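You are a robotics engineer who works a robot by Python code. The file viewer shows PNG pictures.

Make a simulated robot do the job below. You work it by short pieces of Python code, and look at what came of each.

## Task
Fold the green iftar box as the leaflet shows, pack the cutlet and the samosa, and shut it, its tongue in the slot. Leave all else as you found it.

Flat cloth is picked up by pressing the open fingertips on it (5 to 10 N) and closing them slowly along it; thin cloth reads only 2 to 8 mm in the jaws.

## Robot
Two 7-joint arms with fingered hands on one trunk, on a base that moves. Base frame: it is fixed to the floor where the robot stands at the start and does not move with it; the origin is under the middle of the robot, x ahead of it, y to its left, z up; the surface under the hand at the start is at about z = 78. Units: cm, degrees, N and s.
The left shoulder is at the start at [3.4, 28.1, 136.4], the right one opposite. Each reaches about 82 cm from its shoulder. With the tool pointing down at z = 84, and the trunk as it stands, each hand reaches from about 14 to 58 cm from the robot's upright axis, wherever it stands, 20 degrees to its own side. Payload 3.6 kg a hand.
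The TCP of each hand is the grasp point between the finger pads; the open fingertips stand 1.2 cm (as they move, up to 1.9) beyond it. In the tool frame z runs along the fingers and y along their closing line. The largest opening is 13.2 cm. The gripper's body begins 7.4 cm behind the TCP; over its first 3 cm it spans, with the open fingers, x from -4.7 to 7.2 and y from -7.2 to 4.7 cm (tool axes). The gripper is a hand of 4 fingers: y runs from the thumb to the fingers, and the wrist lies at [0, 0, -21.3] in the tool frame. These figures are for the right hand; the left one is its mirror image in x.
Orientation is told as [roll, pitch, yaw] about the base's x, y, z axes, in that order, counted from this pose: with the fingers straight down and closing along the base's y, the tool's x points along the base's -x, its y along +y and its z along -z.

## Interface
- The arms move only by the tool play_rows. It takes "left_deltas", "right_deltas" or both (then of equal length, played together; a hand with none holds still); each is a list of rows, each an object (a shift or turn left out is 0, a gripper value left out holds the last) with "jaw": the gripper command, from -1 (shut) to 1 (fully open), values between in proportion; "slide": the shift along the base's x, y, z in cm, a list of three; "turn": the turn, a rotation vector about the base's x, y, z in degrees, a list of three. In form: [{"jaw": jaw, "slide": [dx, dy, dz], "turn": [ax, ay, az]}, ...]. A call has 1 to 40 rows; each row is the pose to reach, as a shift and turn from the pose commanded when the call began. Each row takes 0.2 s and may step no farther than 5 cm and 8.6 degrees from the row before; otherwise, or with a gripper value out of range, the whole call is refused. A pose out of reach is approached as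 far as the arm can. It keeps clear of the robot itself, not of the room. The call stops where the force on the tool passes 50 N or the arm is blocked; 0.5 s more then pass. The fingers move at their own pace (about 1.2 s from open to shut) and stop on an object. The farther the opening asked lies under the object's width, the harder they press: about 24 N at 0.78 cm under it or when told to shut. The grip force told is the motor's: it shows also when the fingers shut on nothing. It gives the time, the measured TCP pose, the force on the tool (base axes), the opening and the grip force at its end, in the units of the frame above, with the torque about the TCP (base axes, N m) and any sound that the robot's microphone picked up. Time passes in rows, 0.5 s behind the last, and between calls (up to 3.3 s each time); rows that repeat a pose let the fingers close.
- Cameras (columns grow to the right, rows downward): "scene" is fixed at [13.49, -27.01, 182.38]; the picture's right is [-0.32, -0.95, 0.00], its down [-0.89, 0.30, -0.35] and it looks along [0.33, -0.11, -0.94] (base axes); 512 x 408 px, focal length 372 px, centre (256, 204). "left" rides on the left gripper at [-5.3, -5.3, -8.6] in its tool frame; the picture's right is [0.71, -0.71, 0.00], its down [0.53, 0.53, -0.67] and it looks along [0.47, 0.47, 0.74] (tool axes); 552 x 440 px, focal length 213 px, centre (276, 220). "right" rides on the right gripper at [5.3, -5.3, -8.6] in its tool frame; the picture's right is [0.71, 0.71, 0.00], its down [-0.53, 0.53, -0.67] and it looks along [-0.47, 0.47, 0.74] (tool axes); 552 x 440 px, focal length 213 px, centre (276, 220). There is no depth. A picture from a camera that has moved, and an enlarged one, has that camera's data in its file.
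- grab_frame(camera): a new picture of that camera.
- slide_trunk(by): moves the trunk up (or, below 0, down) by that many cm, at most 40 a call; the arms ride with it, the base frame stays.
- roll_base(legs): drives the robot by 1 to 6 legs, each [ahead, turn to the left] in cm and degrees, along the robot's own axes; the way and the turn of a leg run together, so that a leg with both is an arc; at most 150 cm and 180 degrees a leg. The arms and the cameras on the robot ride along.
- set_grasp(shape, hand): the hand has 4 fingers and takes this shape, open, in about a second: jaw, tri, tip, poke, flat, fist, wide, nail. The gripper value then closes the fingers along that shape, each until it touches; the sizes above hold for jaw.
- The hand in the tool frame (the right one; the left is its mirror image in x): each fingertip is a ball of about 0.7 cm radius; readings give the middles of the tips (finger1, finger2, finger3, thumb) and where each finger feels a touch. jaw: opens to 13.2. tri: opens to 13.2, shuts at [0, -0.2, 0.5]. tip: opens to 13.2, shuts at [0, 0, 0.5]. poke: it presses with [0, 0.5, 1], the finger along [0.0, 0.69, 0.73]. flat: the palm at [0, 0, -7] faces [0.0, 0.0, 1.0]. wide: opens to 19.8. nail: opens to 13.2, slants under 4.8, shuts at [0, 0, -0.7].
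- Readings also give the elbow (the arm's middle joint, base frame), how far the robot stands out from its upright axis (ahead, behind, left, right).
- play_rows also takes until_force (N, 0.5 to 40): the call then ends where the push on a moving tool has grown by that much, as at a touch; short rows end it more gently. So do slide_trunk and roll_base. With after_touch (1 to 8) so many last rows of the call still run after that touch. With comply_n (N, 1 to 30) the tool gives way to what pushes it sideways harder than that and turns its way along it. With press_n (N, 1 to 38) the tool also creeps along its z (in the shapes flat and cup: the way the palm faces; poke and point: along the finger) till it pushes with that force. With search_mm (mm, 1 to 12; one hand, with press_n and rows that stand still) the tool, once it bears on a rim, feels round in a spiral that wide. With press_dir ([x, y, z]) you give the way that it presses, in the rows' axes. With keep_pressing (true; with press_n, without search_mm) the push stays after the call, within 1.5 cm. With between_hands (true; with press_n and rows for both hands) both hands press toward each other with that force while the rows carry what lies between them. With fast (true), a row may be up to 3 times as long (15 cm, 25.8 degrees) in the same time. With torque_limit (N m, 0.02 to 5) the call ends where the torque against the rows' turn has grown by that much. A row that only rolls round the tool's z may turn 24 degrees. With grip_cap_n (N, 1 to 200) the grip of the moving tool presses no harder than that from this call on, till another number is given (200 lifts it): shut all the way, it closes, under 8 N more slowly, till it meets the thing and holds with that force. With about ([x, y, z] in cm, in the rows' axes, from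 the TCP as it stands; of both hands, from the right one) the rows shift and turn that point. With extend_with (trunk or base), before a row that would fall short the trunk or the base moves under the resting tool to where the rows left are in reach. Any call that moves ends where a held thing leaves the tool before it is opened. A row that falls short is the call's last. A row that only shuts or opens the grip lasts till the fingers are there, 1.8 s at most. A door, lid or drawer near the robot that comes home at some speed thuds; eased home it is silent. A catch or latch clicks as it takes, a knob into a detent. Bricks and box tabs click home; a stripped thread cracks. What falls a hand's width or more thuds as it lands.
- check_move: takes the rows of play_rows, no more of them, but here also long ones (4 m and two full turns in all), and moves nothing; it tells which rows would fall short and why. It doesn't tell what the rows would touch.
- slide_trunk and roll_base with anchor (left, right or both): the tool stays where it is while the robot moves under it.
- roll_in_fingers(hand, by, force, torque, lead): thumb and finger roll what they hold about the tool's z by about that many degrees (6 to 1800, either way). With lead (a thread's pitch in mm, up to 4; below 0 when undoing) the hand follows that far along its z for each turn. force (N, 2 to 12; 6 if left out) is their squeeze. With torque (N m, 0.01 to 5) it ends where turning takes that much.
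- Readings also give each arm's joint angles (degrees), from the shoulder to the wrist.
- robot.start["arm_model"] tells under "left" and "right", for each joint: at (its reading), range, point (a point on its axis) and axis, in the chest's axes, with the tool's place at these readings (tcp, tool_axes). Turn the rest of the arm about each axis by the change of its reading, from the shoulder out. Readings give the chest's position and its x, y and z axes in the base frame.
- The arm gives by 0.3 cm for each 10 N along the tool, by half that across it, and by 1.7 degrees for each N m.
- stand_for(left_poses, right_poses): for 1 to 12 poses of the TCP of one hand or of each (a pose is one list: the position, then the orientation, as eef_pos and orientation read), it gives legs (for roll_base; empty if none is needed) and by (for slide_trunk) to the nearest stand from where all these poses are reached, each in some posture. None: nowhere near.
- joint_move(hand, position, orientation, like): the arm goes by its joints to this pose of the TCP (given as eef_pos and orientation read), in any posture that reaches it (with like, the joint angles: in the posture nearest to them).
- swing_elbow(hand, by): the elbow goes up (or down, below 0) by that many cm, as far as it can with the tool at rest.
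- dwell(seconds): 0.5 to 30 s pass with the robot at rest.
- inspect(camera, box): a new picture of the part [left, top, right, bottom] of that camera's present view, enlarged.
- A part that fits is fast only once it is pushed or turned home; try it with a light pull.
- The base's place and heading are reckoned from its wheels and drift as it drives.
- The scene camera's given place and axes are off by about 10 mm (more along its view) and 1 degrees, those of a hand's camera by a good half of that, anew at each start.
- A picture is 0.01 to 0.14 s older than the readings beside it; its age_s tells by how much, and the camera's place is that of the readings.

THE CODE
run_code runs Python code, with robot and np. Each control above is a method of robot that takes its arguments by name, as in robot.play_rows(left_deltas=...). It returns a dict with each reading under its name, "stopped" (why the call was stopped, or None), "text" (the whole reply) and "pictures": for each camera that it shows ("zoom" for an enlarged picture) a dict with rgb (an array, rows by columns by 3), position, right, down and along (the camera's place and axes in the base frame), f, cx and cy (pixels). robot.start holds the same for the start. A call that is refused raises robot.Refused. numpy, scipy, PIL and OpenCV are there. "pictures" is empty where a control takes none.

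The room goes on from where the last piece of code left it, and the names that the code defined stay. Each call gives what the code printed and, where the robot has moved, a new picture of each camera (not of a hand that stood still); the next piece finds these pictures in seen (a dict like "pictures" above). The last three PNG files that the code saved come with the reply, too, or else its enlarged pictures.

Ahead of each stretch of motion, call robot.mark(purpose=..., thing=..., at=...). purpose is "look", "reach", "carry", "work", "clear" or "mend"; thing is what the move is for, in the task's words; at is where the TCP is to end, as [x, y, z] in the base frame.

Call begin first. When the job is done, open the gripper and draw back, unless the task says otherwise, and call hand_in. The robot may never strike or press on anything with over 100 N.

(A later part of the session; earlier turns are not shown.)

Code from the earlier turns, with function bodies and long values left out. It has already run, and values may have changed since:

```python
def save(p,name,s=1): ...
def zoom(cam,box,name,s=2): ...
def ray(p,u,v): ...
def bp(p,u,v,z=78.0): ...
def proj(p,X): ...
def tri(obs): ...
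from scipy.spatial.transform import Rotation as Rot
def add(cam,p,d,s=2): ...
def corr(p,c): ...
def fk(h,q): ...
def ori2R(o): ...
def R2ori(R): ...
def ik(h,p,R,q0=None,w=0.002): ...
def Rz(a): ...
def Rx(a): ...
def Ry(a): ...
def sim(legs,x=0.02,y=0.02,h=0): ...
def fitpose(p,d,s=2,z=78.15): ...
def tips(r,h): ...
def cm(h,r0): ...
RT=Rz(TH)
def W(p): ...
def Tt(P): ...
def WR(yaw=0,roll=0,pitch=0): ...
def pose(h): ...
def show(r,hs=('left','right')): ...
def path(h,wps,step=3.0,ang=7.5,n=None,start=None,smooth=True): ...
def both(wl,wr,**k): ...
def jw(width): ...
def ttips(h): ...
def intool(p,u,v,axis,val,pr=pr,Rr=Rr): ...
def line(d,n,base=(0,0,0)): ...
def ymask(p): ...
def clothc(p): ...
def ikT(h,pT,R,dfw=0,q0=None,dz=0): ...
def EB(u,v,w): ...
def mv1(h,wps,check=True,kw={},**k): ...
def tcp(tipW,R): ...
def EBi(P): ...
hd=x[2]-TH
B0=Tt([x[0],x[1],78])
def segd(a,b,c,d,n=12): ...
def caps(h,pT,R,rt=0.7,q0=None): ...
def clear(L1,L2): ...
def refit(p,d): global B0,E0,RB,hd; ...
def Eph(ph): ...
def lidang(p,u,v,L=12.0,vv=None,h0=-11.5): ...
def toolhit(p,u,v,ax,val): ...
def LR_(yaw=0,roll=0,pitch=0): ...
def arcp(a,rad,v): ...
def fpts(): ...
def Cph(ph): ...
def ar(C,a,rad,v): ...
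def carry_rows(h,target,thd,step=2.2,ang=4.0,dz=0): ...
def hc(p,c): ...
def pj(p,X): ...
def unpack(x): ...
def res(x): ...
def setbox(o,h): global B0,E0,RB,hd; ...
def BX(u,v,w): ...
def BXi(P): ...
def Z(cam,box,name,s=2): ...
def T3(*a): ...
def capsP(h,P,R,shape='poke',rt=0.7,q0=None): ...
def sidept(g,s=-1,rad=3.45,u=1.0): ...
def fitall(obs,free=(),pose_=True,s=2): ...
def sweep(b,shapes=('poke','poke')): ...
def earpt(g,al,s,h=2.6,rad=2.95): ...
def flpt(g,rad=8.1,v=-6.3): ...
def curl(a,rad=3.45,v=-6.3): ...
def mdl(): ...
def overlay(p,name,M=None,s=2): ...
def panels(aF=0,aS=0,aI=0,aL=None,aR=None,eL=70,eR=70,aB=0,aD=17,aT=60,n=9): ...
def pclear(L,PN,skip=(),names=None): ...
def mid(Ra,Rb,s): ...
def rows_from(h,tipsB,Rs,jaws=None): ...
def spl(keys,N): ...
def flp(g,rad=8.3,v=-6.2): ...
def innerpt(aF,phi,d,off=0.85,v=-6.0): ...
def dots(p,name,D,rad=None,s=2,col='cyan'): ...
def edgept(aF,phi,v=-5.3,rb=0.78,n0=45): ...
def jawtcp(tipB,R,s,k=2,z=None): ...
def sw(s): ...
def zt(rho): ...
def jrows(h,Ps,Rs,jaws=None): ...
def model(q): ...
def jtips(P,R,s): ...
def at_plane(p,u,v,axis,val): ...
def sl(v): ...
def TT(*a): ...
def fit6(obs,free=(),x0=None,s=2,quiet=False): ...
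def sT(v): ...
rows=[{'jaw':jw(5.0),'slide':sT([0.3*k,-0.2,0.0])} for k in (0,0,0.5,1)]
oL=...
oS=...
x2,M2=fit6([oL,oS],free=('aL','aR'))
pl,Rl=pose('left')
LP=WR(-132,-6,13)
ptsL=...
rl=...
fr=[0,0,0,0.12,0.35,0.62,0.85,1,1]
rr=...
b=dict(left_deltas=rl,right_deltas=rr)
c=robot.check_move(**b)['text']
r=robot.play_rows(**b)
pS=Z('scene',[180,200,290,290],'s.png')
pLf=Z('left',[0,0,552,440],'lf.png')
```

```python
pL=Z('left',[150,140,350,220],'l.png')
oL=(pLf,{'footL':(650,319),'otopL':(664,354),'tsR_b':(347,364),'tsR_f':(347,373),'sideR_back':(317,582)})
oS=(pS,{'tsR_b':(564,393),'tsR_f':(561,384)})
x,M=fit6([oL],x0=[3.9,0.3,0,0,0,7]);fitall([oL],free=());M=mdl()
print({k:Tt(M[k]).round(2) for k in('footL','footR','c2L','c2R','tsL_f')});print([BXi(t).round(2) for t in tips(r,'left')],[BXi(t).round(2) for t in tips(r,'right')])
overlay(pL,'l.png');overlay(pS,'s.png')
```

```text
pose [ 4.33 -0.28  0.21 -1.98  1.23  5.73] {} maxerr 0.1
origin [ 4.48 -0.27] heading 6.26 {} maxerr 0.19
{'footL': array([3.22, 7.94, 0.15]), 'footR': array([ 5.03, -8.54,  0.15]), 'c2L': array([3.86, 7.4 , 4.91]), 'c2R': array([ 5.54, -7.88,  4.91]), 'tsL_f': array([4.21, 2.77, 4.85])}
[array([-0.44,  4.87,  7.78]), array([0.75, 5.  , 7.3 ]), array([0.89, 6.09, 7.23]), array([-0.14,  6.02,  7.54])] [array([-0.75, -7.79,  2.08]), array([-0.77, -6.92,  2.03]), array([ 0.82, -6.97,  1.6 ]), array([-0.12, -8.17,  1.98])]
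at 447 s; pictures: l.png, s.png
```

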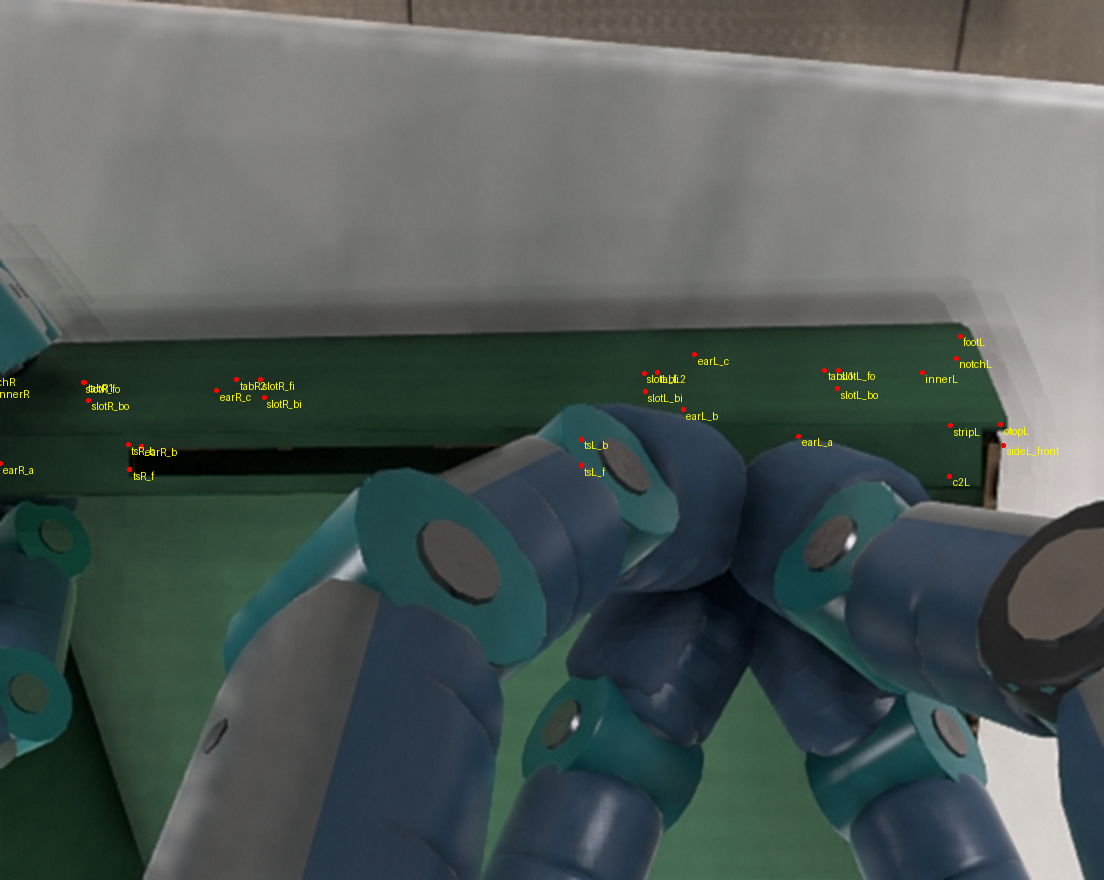

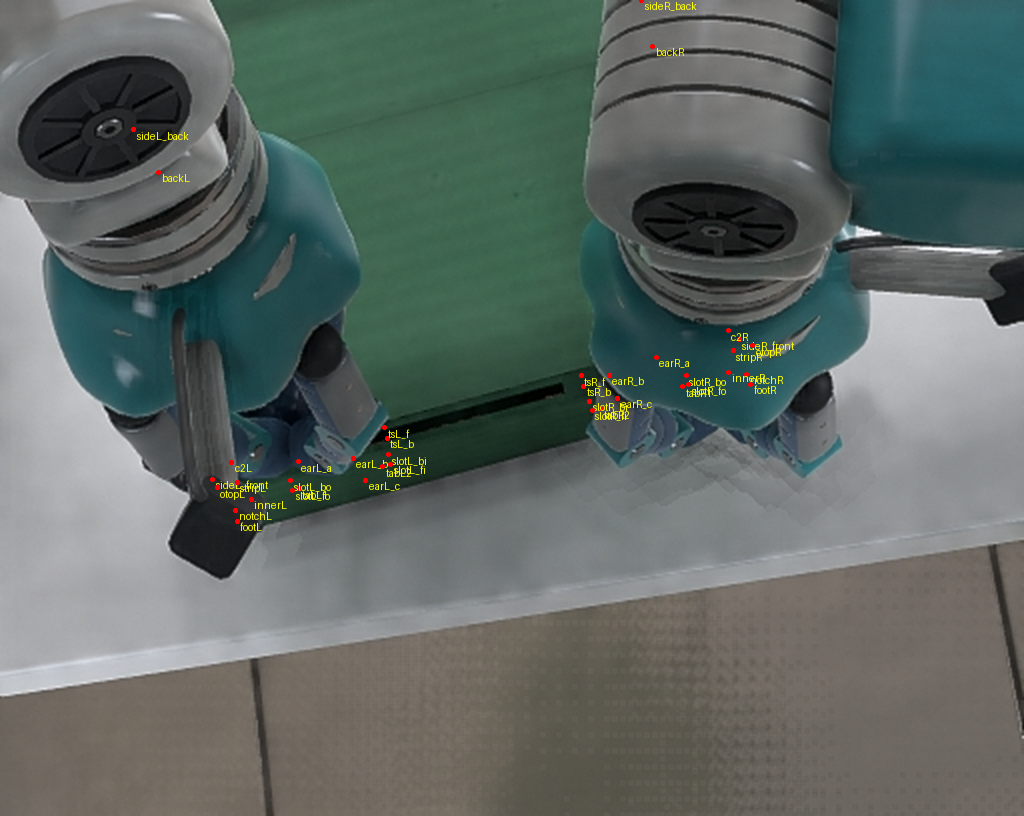

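```python
pl,Rl=pose('left')
robot.mark(purpose='work',thing='tabs of the inner front wall',at=[float(x) for x in pl+sl([-0.62,-0.4,-1.7])])
rows=[{'slide':sl([-0.45,-0.3,-0.6])},{'slide':sl([-0.62,-0.4,-1.15])}]
r=robot.play_rows(left_deltas=rows);show(r,['left']);print([BXi(t).round(2) for t in tips(r,'left')])
r=robot.play_rows(left_deltas=[{}]*7,press_n=15,press_dir=[0,0,-1],keep_pressing=True);show(r);print([BXi(t).round(2) for t in tips(r,'left')])
pS=Z('scene',[180,200,290,290],'s.png');pL=Z('left',[150,140,350,220],'l.png');pR=Z('right',[230,220,330,370],'r.png')
```

```text
t 447.5 stopped: None
  left T [3.67 4.91 6.98] ori [-6.1, -13.3, -140.7] F [-0.2  -0.04  0.8 ] w 0.02 g 24.5 q [ 52.  24. -61.  95.  71. -94.  31.]
  > right_touch: [-, [-0.2, 0.47, 0.06], [-1.12, 0.22, 0.26], [-0.18, -0.35, -0.11]]
  > left joints allow a turn about the tool's z of: [200.0, -150.0]
[array([-0.8 ,  4.79,  6.7 ]), array([-0.12,  4.89,  6.28]), array([-0.01,  5.59,  6.22]), array([-0.67,  5.52,  6.47])]
t 449.4 stopped: None
  left T [3.79 4.96 6.19] ori [-5.7, -13.3, -141.4] F [-1.57  2.46 14.4 ] w 0.02 g 24.0 q [ 52.  24. -61.  94.  70. -93.  30.]
  right T [ 4.84 -7.83  1.79] ori [3.6, 3.9, 21.9] F [1.75 0.42 2.2 ] w 2.5 g 24.1 q [ 53.  25. -72.  94.  62. -86. -46.]
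  > left_mean force: [-0.71, 2.43, 11.46]
  > right_mean force: [0.99, -0.43, 2.81]
  > right_touch: [-, [-0.06, 0.49, 0.0], [-1.14, 0.22, 0.23], [-0.18, -0.39, -0.1]]
  > left joints allow a turn about the tool's z of: [200.0, -150.0]
[array([-0.68,  4.83,  5.91]), array([0.  , 4.91, 5.49]), array([0.21, 5.62, 5.55]), array([-0.55,  5.55,  5.68])]
at 449 s; pictures: scene, left, s.png, l.png, r.png
```

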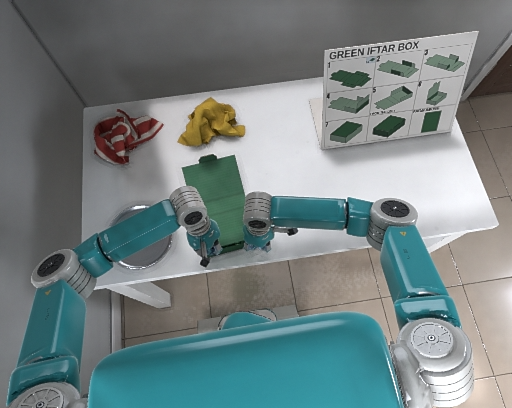

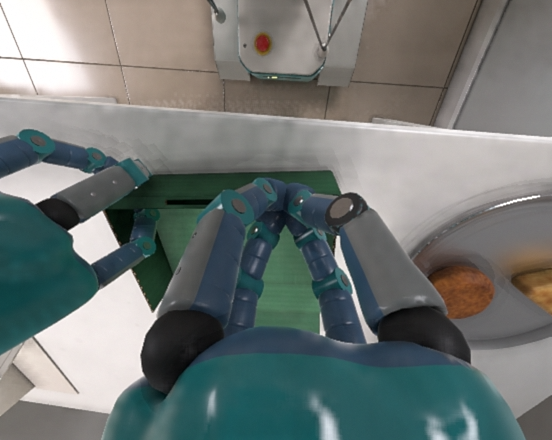

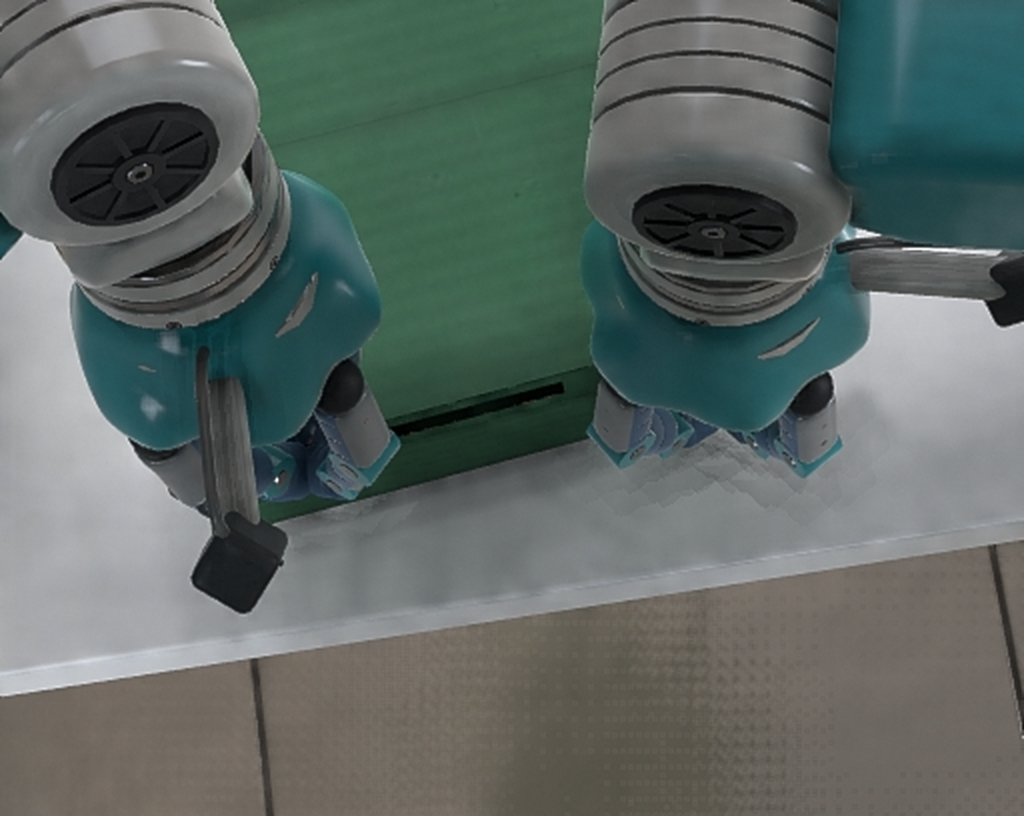

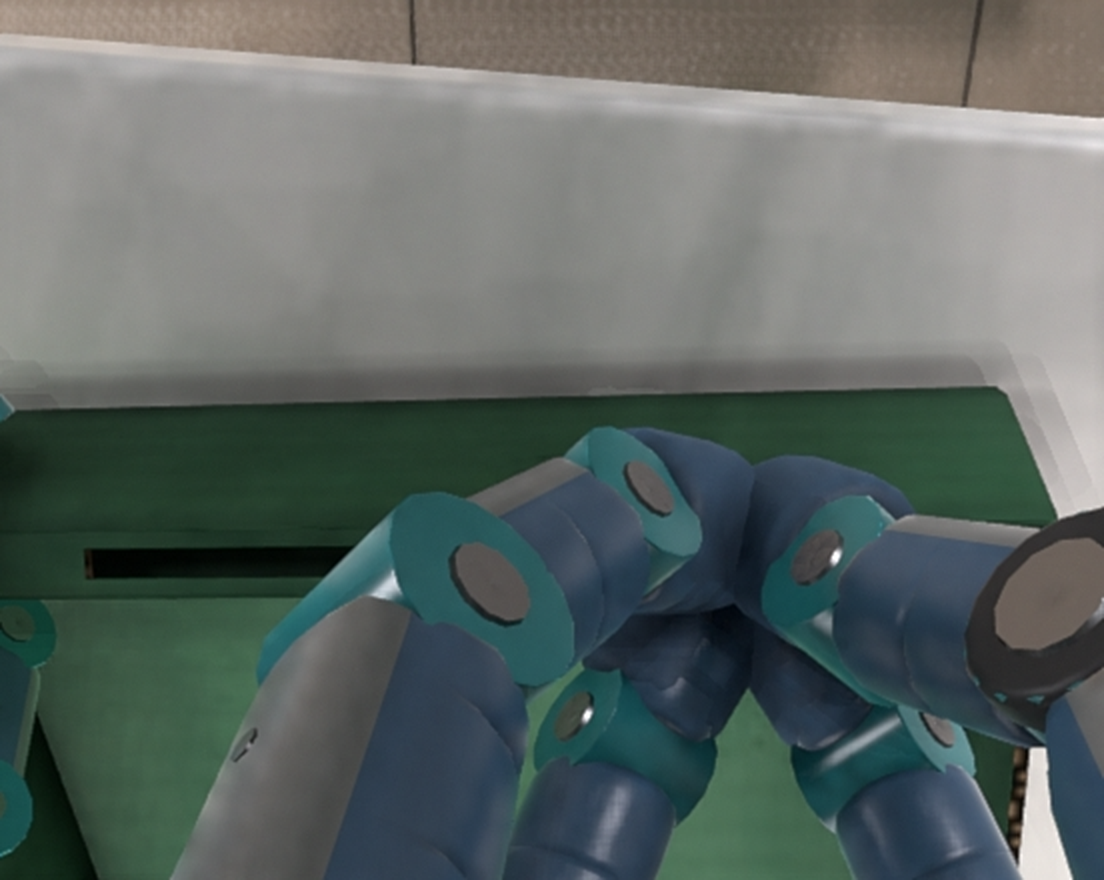

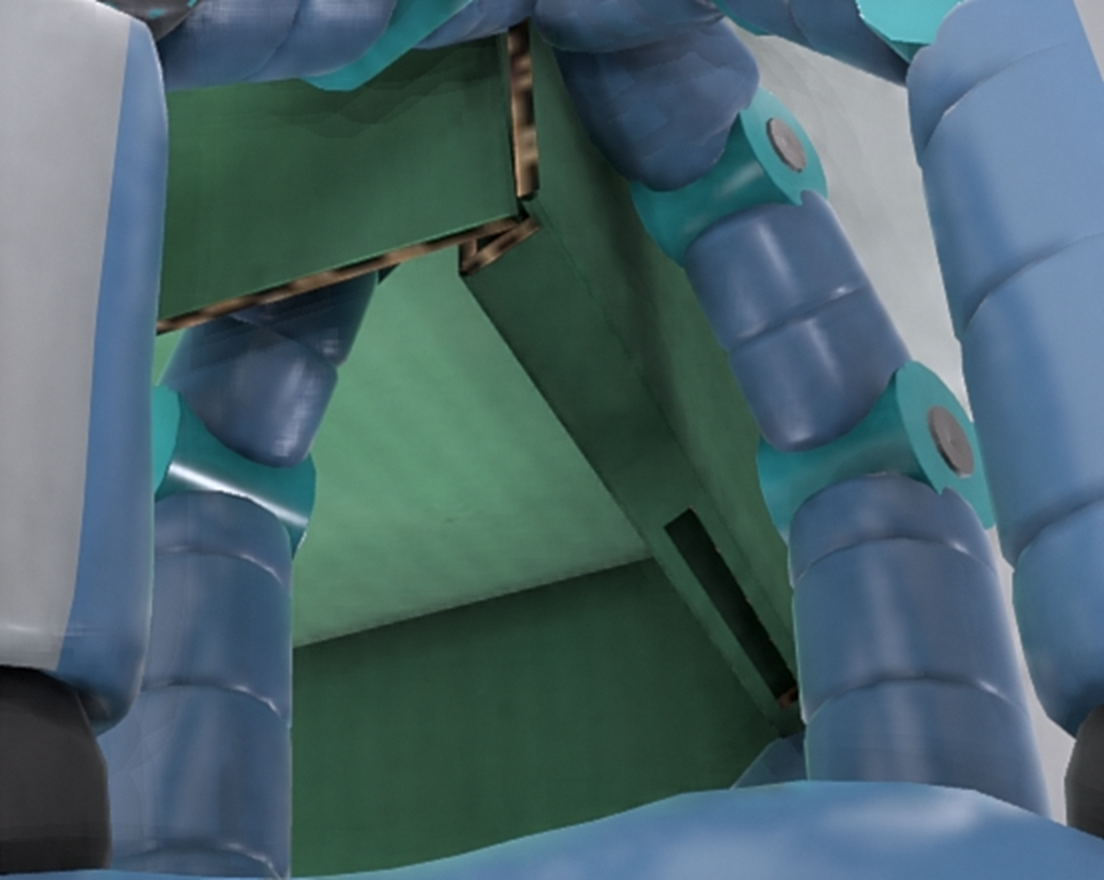

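```python
print(r['text'])
pR=Z('right',[245,235,305,285],'r.png');pR2=Z('right',[280,320,340,375],'r2.png')
```

```text
clock: 449.4
left_eef_pos: [41.22, -23.98, 84.19]
left_orientation: [-5.7, -13.3, -141.4]
left_wrist_force: [-1.1, 2.7, 14.4]
left_mean force: [-0.71, 2.43, 11.46]
left_still pressing with: 15
left_moment: [0.04, -0.01, 0.01]
left_width: 0.02
left_gripper_force: 24.0
left_shape: jaw
left_fingertips: [[-0.63, -0.02, 0.44], [0.01, 0.41, 0.68], [0.62, 0.01, 0.51], [0.0, -0.45, 0.57]]
left_joint angles: [51.5, 23.5, -61.4, 93.9, 70.0, -92.7, 29.7]
left_elbow: [39.41, 5.27, 104.23]
right_eef_pos: [39.96, -36.75, 79.79]
right_orientation: [3.6, 3.9, 21.9]
right_wrist_force: [1.8, 0.1, 2.2]
right_mean force: [0.99, -0.43, 2.81]
right_moment: [0.01, -0.04, 0.01]
right_width: 2.5
right_gripper_force: 24.1
right_shape: jaw
right_fingertips: [[0.39, -0.08, -0.24], [0.02, 0.71, -0.16], [-1.41, -0.05, 0.12], [-0.01, -0.7, -0.21]]
right_touch: [-, [-0.06, 0.49, 0.0], [-1.14, 0.22, 0.23], [-0.18, -0.39, -0.1]]
right_joint angles: [53.2, 24.9, -71.5, 93.7, 62.3, -85.9, -45.8]
right_elbow: [27.9, -62.64, 104.88]
left joints allow a turn about the tool's z of: [200.0, -150.0]
trunk travel left (down, up): [-48.9, 18.7]
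robot x, y, heading: [4.81, -23.74, -9.7]
stands out: [45.8, 25.7, 40.9, 40.6]
chest position: [5.36, -23.49, 121.21]
chest axes: [[0.9856, -0.1686, -0.012], [0.1687, 0.9857, -0.0002], [0.0118, -0.0019, 0.9999]]
at 449 s; pictures: r.png, r2.png
```

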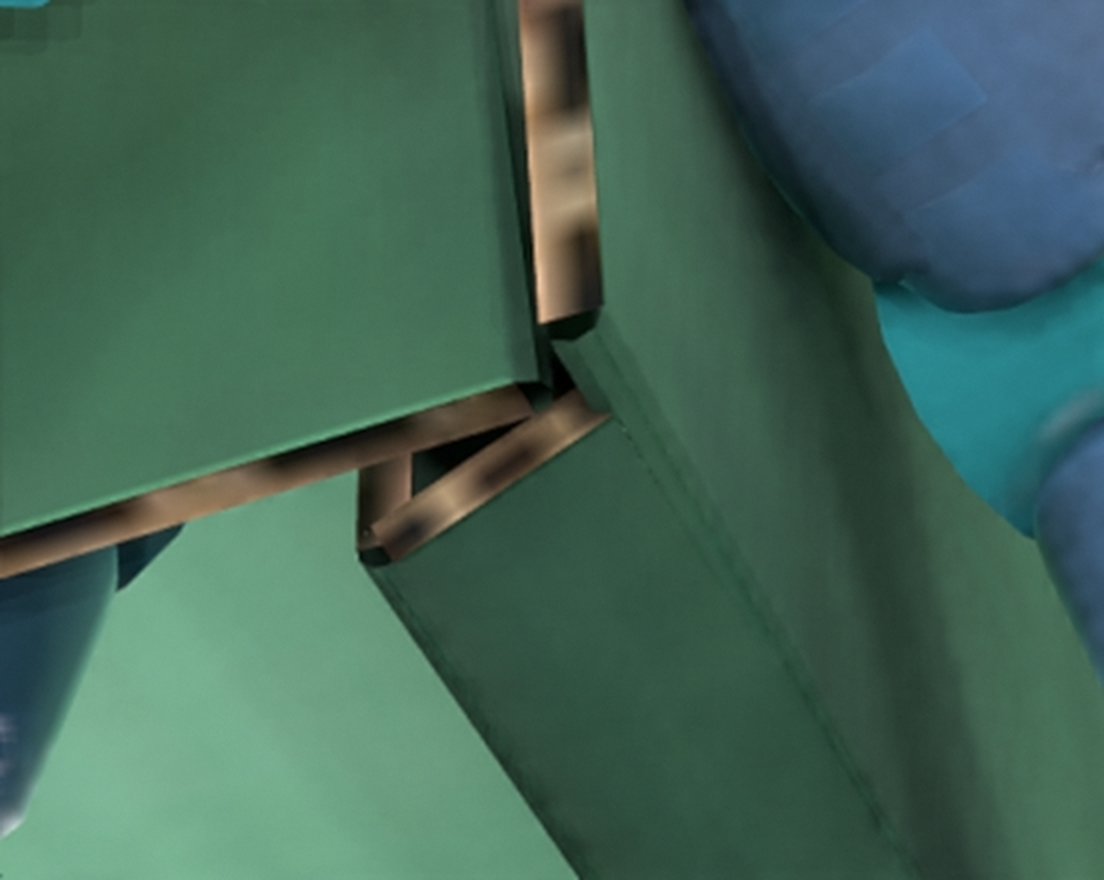

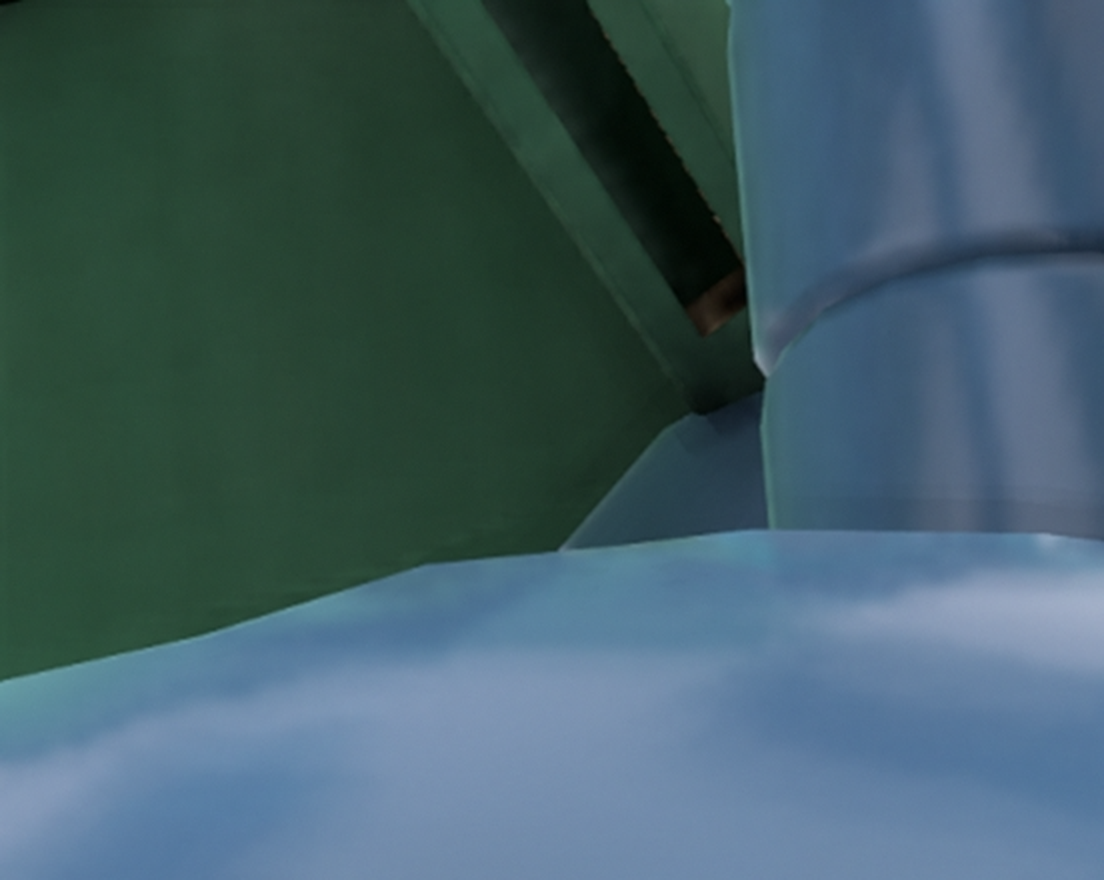

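```python
r=robot.play_rows(left_deltas=[{}]*6,press_n=25,press_dir=[0,0,-1],keep_pressing=True);show(r);print([BXi(t).round(2) for t in tips(r,'left')])
pR=Z('right',[245,235,305,285],'r.png');pL=Z('left',[150,140,350,220],'l.png')
```

```text
t 451.1 stopped: None
  left T [3.8  4.94 6.14] ori [-5.6, -13.2, -141.4] F [-3.37  5.08 25.3 ] w 0.02 g 23.9 q [ 52.  24. -61.  94.  70. -93.  30.]
  right T [ 4.82 -7.84  1.79] ori [3.4, 4.0, 22.0] F [ 2.29 -0.29  1.7 ] w 2.48 g 23.9 q [ 53.  25. -72.  94.  62. -86. -46.]
  > left_mean force: [-1.75, 5.12, 23.75]
  > right_mean force: [2.57, -0.73, 1.7]
  > right_touch: [-, [-0.07, 0.5, 0.06], [-1.12, 0.21, 0.23], [-0.29, -0.37, -0.17]]
  > left joints allow a turn about the tool's z of: [200.0, -160.0]
[array([-0.67,  4.81,  5.86]), array([0.01, 4.89, 5.44]), array([0.23, 5.61, 5.5 ]), array([-0.53,  5.53,  5.63])]
at 451 s; pictures: scene, r.png, l.png
```

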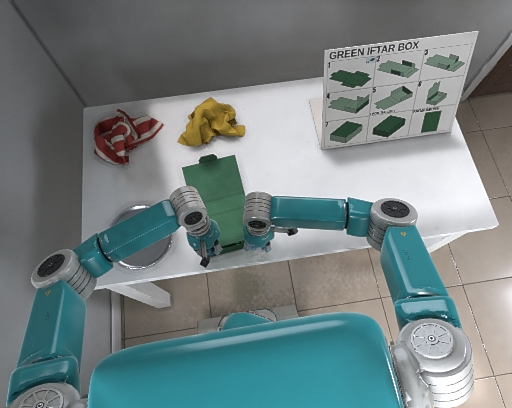

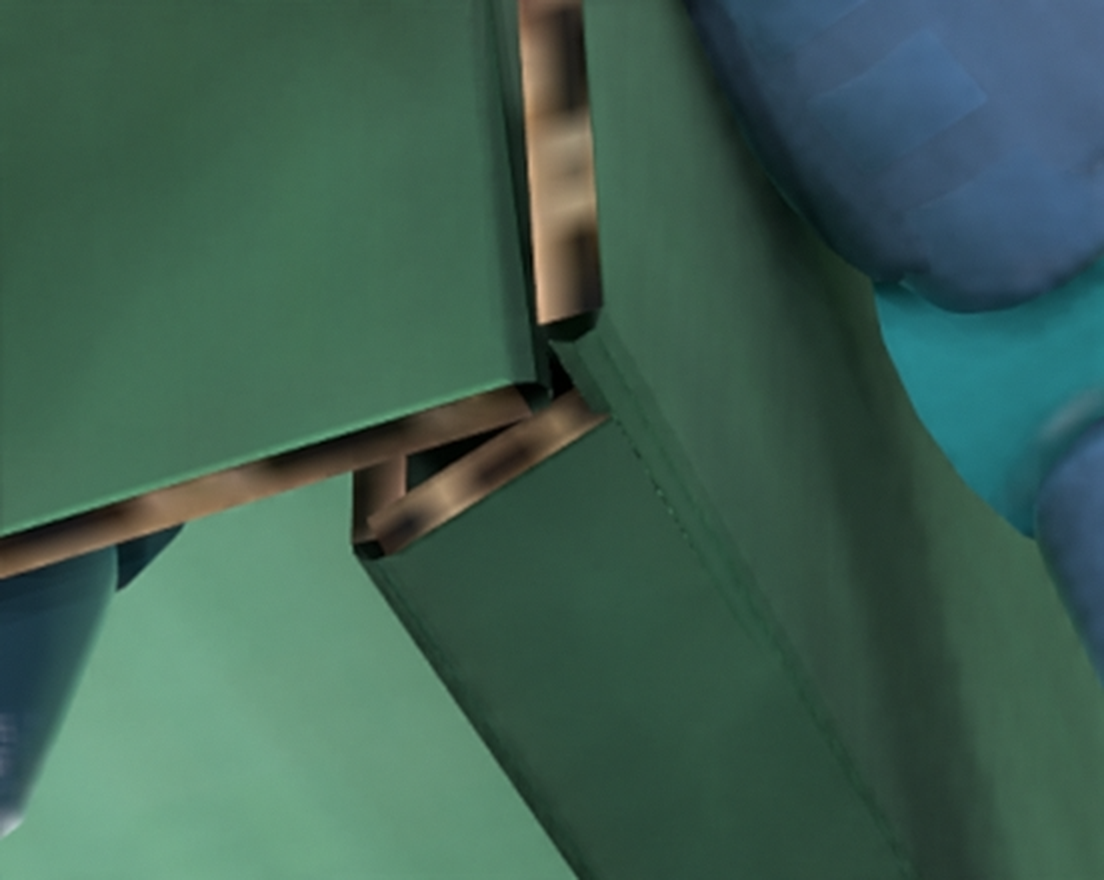

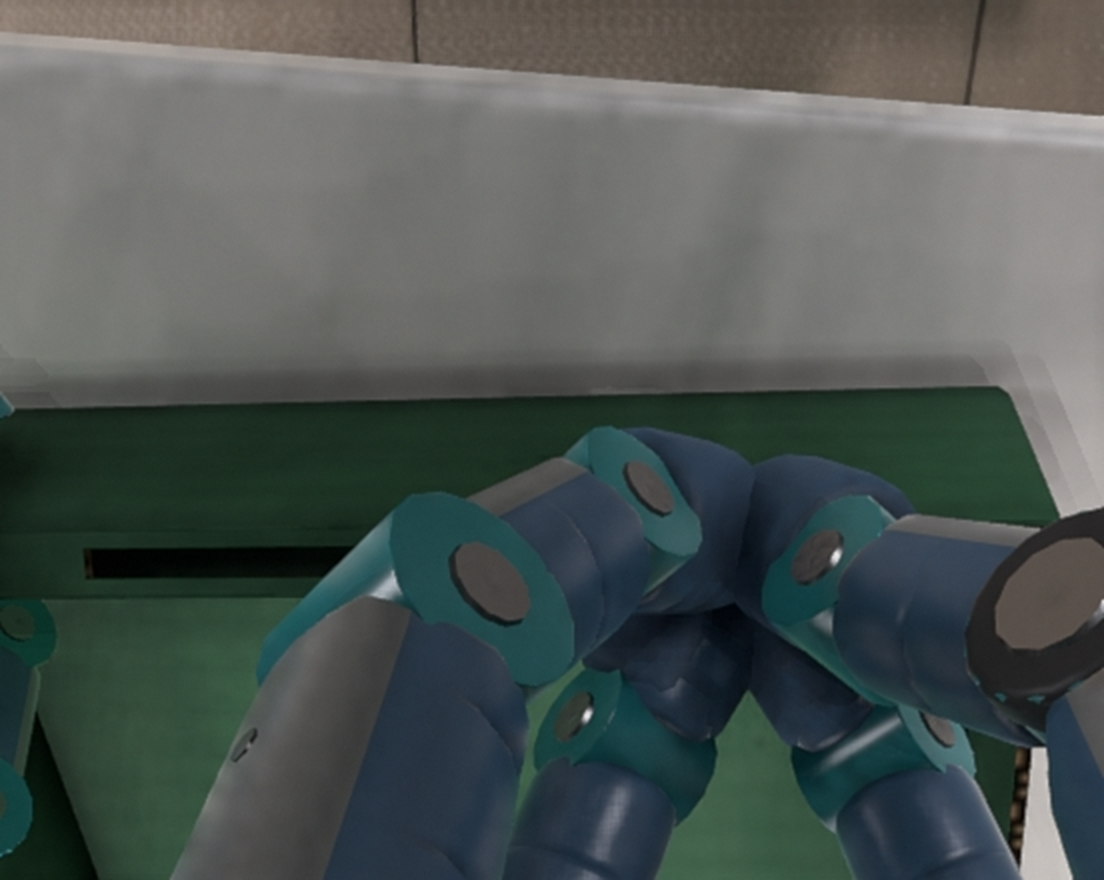

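```python
r=robot.play_rows(right_deltas=[{'jaw':-1}]*5,grip_cap_n=14);show(r);print([BXi(t).round(2) for t in tips(r,'left')],r['right_fingertips'])
pR=Z('right',[245,235,305,285],'r.png');pR2=Z('right',[230,180,330,370],'r2.png')
```

```text
t 452.3 stopped: None
  left T [3.8  4.92 6.09] ori [-5.6, -13.3, -141.4] F [-2.47  4.63 24.5 ] w 0.02 g 24.0 q [ 51.  24. -61.  94.  70. -93.  30.]
  right T [ 4.81 -7.83  1.83] ori [3.5, 3.9, 22.0] F [ 1.98 -0.25  1.8 ] w 2.53 g 14.4 q [ 53.  25. -72.  94.  62. -86. -46.]
  > left_mean force: [-2.02, 5.37, 24.14]
  > right_mean force: [2.24, -0.77, 1.57]
  > right_touch: [-, [-0.13, 0.46, -0.1], [-1.18, 0.22, 0.18], [-0.31, -0.48, -0.13]]
  > right joints allow a turn about the tool's z of: [250.0, -130.0]
[array([-0.68,  4.79,  5.81]), array([0.01, 4.87, 5.39]), array([0.22, 5.58, 5.45]), array([-0.54,  5.51,  5.58])] [[0.5, 0.0, -0.15], [-0.01, 0.83, -0.02], [-1.45, -0.07, 0.16], [-0.03, -0.89, -0.07]]
at 452 s; pictures: scene, r.png, r2.png
```

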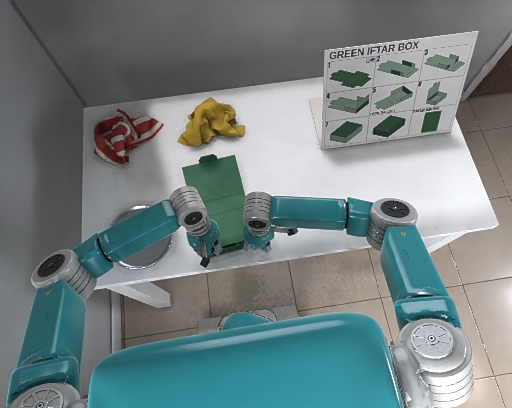

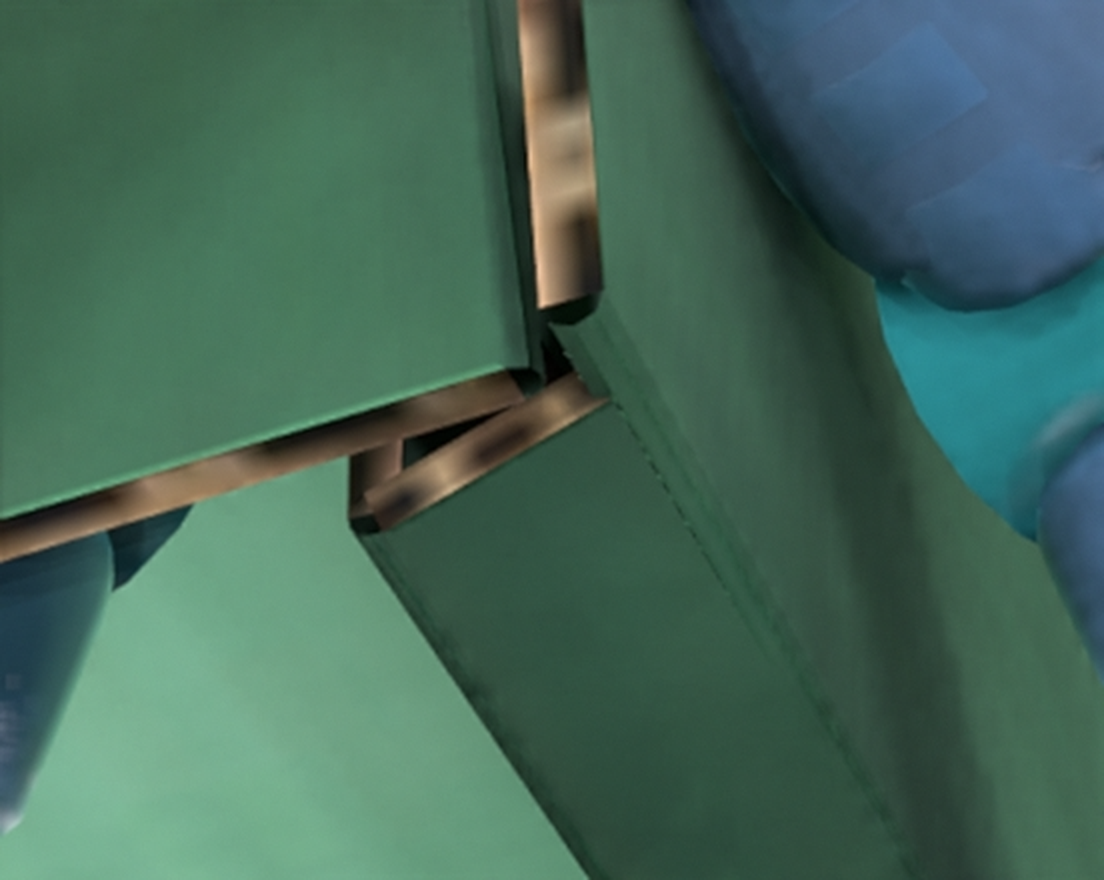

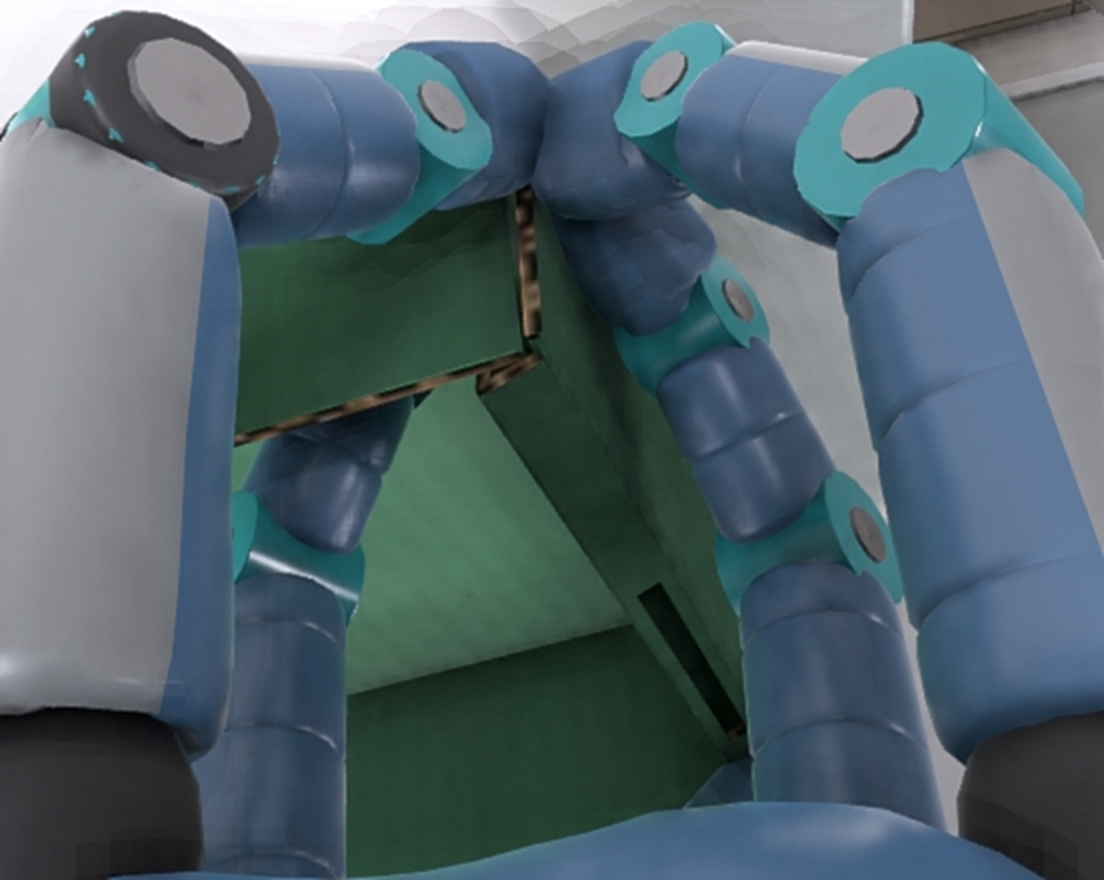

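```python
pRf=Z('right',[0,150,400,420],'rf.png')
oR=(pR,{'otopR':(540,308),'sideR_front':(522,400),'c2R':(366,497),'stripR':(576,374)})
oR2=(pR2,{'tsR_b':(659,583),'tsR_f':(639,597),'tsL_f':(732,741)})
x,M=fit6([oR,oR2],free=('aS','aR'),x0=[4.6,-0.1,0,0,0,6])
o_=(B0.copy(),hd);fitall([oR,oR2],free=('aS','aR'))
for nm,uv in {'s1 top':(608,402),'s2 top':(382,530),'s1 bot':(576,374),'s2 bot':(366,497),'inner far a':(350,520),'inner far b':(349,457),'inner near':(402,441)}.items(): print(nm,at_plane(pR,*uv,1,-7.68))
for nm,uv in {'o top out':(603,290),'o top in':(540,308),'o low out':(581,0),'o low in':(518,0)}.items(): print(nm,at_plane(pR,*uv,1,-8.29))
for nm,uv in {'side a':(505,367),'side b':(0,515)}.items(): print(nm,at_plane(pR,*uv,1,-8.35))
```

```text
pose [ 4.16 -1.2   0.59 -1.53  5.87  5.52] {'aS': np.float64(77.1), 'aR': np.float64(102.9)} maxerr 0.11
origin [ 4.72 -0.  ] heading 6.35 {'aS': np.float64(63.6), 'aR': np.float64(102.1)} maxerr 0.16
s1 top [-0.36 -7.68  4.65]
s2 top [ 0.27 -7.68  4.84]
s1 bot [-0.29 -7.68  4.53]
s2 bot [ 0.31 -7.68  4.72]
inner far a [ 0.36 -7.68  4.78]
inner far b [ 0.35 -7.68  4.58]
inner near [ 0.2  -7.68  4.58]
o top out [-0.55 -8.29  4.8 ]
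o top in [-0.39 -8.29  4.8 ]
o low out [-0.58 -8.29  3.84]
o low in [-0.41 -8.29  3.77]
side a [-0.3  -8.35  4.99]
side b [ 1.02 -8.35  4.98]
at 452 s; pictures: rf.png
```

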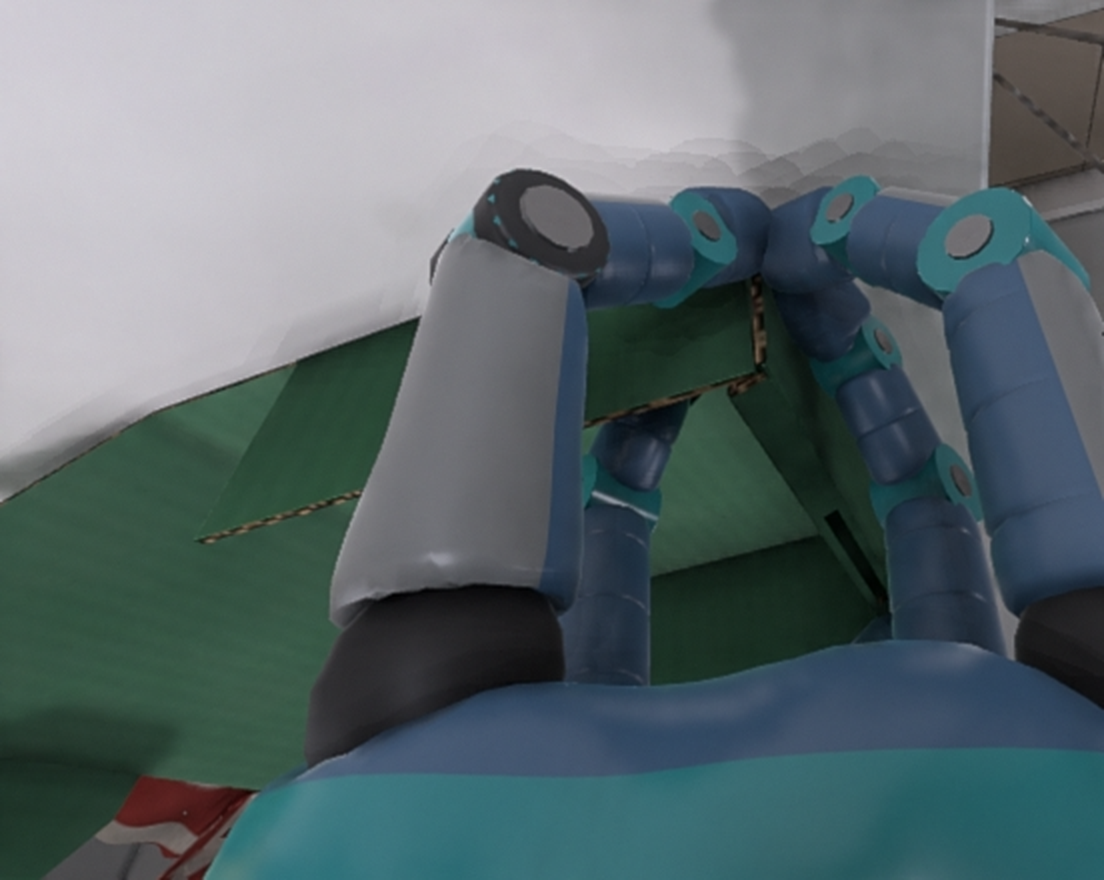

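```python
r=robot.play_rows(right_deltas=[{'jaw':-1,'slide':[0,0,-0.08]}]+[{'jaw':-1,'slide':[0,0,-0.15]}]*3,grip_cap_n=9);show(r);print([BXi(t).round(2) for t in tips(r,'left')],r['right_fingertips'])
pR0=Z('right',[245,235,305,285],'r0.png')
if 'click' not in r['text']:
    r=robot.play_rows(left_deltas=[{}]*6,press_n=34,press_dir=[0,0,-1],keep_pressing=True);show(r);print([BXi(t).round(2) for t in tips(r,'left')])
pR=Z('right',[245,235,305,285],'r.png')
```

```text
t 453.7 stopped: stopped in row 4 (right hand): the held thing left the tool; the commanded pose is now the measured one
  left T [3.79 4.91 6.09] ori [-5.6, -13.2, -141.4] F [-3.03  5.44 24.6 ] w 0.02 g 24.1 q [ 51.  24. -61.  94.  70. -92.  30.]
  right T [ 4.86 -7.82  1.85] ori [3.6, 3.9, 22.0] F [ 0.74 -1.29  3.  ] w 2.24 g 8.9 q [ 53.  25. -71.  94.  62. -86. -46.]
  > left_mean force: [-1.61, 5.16, 24.37]
  > right_mean force: [1.42, -1.45, 4.86]
  > right_touch: [-, [-0.31, 0.57, 0.01], [-1.12, 0.25, 0.19], [-0.24, -0.48, 0.14]]
  > right joints allow a turn about the tool's z of: [250.0, -130.0]
  > stopped in row 4 (right hand): the held thing left the tool; the commanded pose is now the measured one
[array([-0.95,  4.55,  5.81]), array([-0.26,  4.63,  5.39]), array([-0.05,  5.35,  5.45]), array([-0.81,  5.28,  5.58])] [[0.63, -0.12, 0.02], [0.12, 0.87, 0.06], [-1.45, -0.07, 0.16], [0.04, -0.99, 0.21]]
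t 455.1 stopped: None
  left T [3.8  4.89 6.05] ori [-5.4, -13.3, -141.5] F [-3.82  6.42 32.6 ] w 0.02 g 23.9 q [ 51.  23. -61.  94.  70. -92.  29.]
  right T [ 4.83 -7.82  1.87] ori [3.4, 3.8, 21.9] F [ 1.49 -0.95  4.1 ] w 2.1 g 9.1 q [ 53.  25. -71.  94.  62. -86. -46.]
  > left_mean force: [-2.33, 7.29, 32.39]
  > right_mean force: [1.6, -1.27, 3.12]
  > right_touch: [-, [-0.24, 0.62, 0.11], [-1.16, 0.21, 0.27], [-0.25, -0.66, 0.14]]
  > left joints allow a turn about the tool's z of: [200.0, -160.0]
[array([-0.94,  4.52,  5.77]), array([-0.25,  4.62,  5.55]), array([-0.15,  5.22,  5.47]), array([-0.8 ,  5.25,  5.54])]
at 455 s; pictures: scene, right, r0.png, r.png
```

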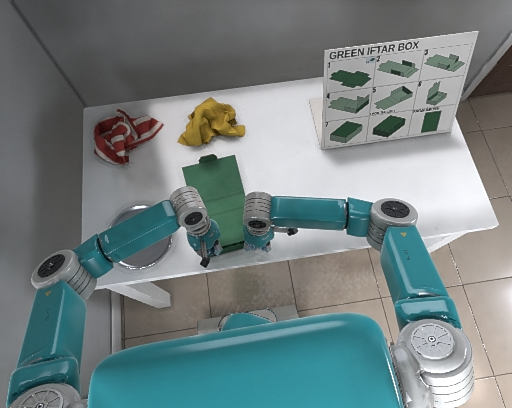

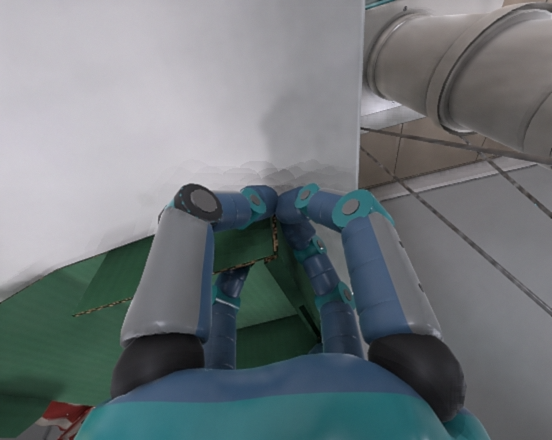

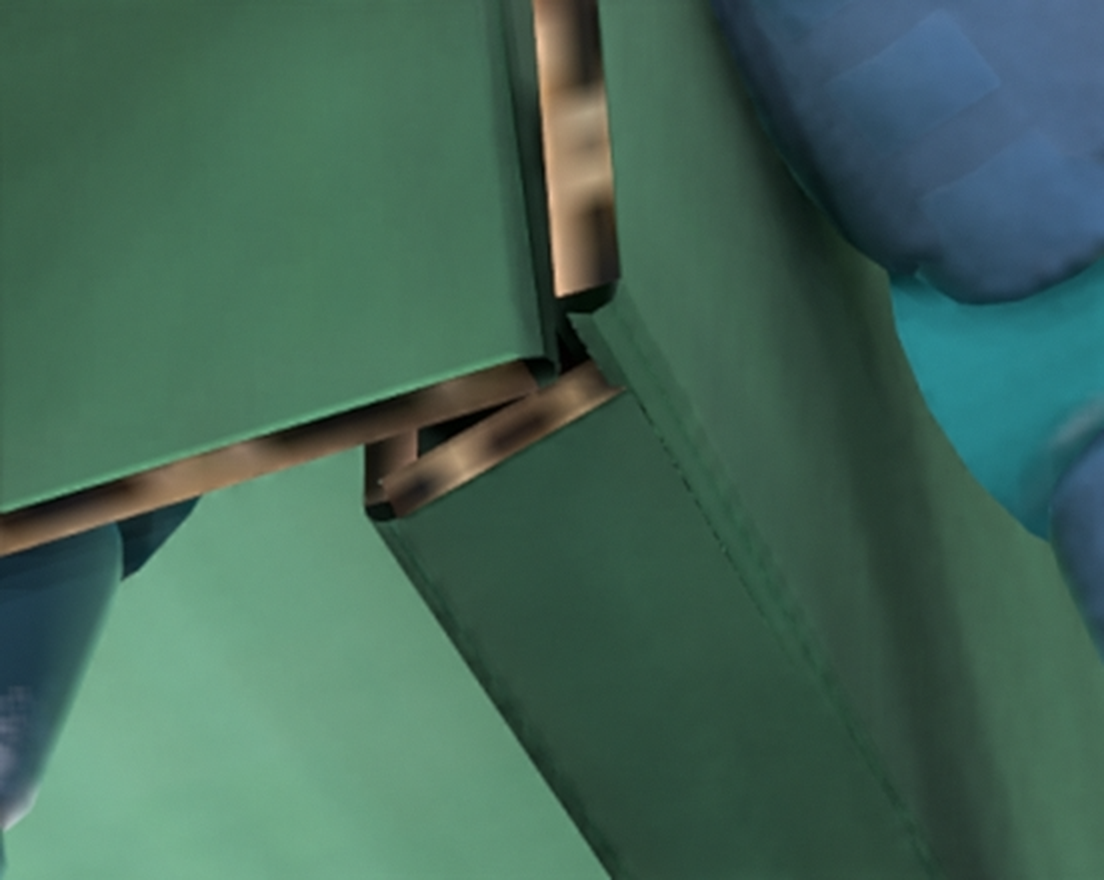

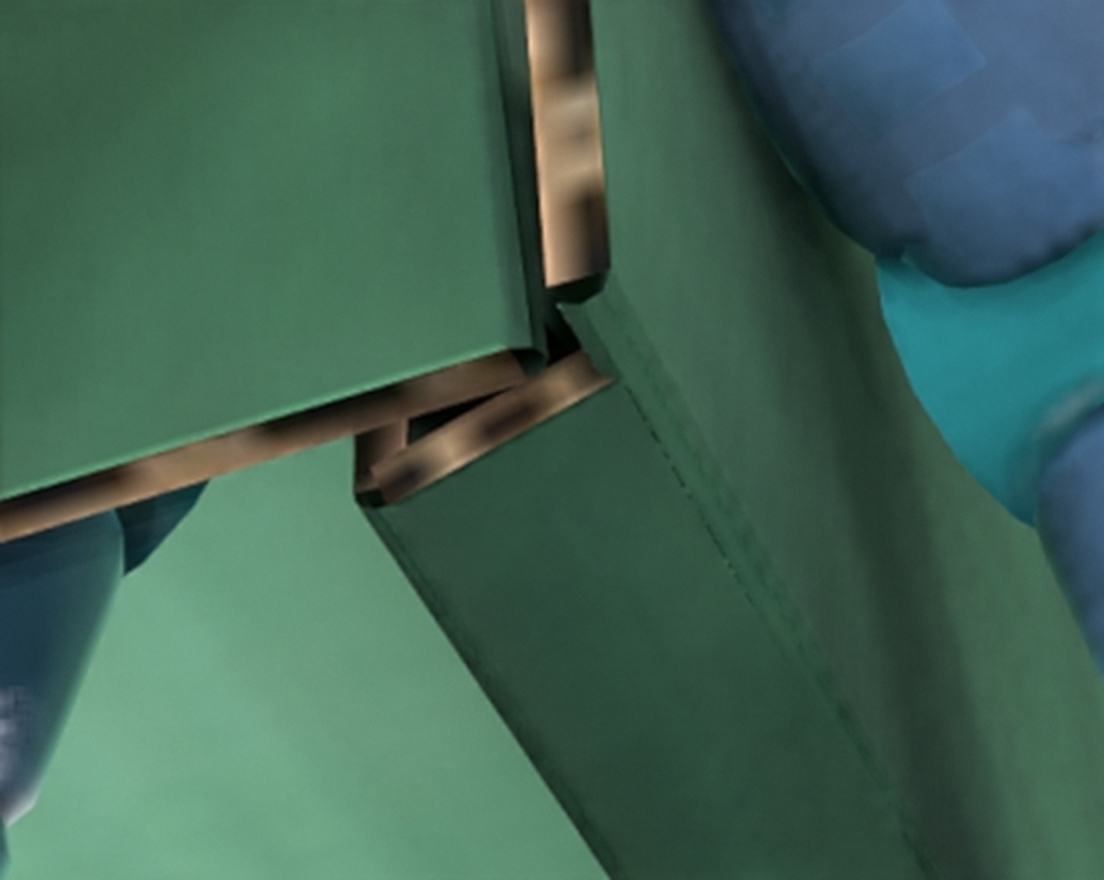

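```python
pL=Z('left',[150,140,400,260],'l.png');dots(pL,'l.png',dict(enumerate(tips(r,'left'))),0.7)
setbox(*o_)
print([BXi(t).round(2) for t in tips(r,'left')])
for u_ in (-0.5,0,0.5): dots(pL,'l.png',{f'{u_}':BX(u_,-4,4.85),f'{u_} ':BX(u_,-1,4.85)},col='yellow')
```

```text
[array([-0.68,  4.76,  5.77]), array([0.01, 4.86, 5.55]), array([0.11, 5.46, 5.47]), array([-0.54,  5.48,  5.54])]
at 455 s; pictures: l.png
```

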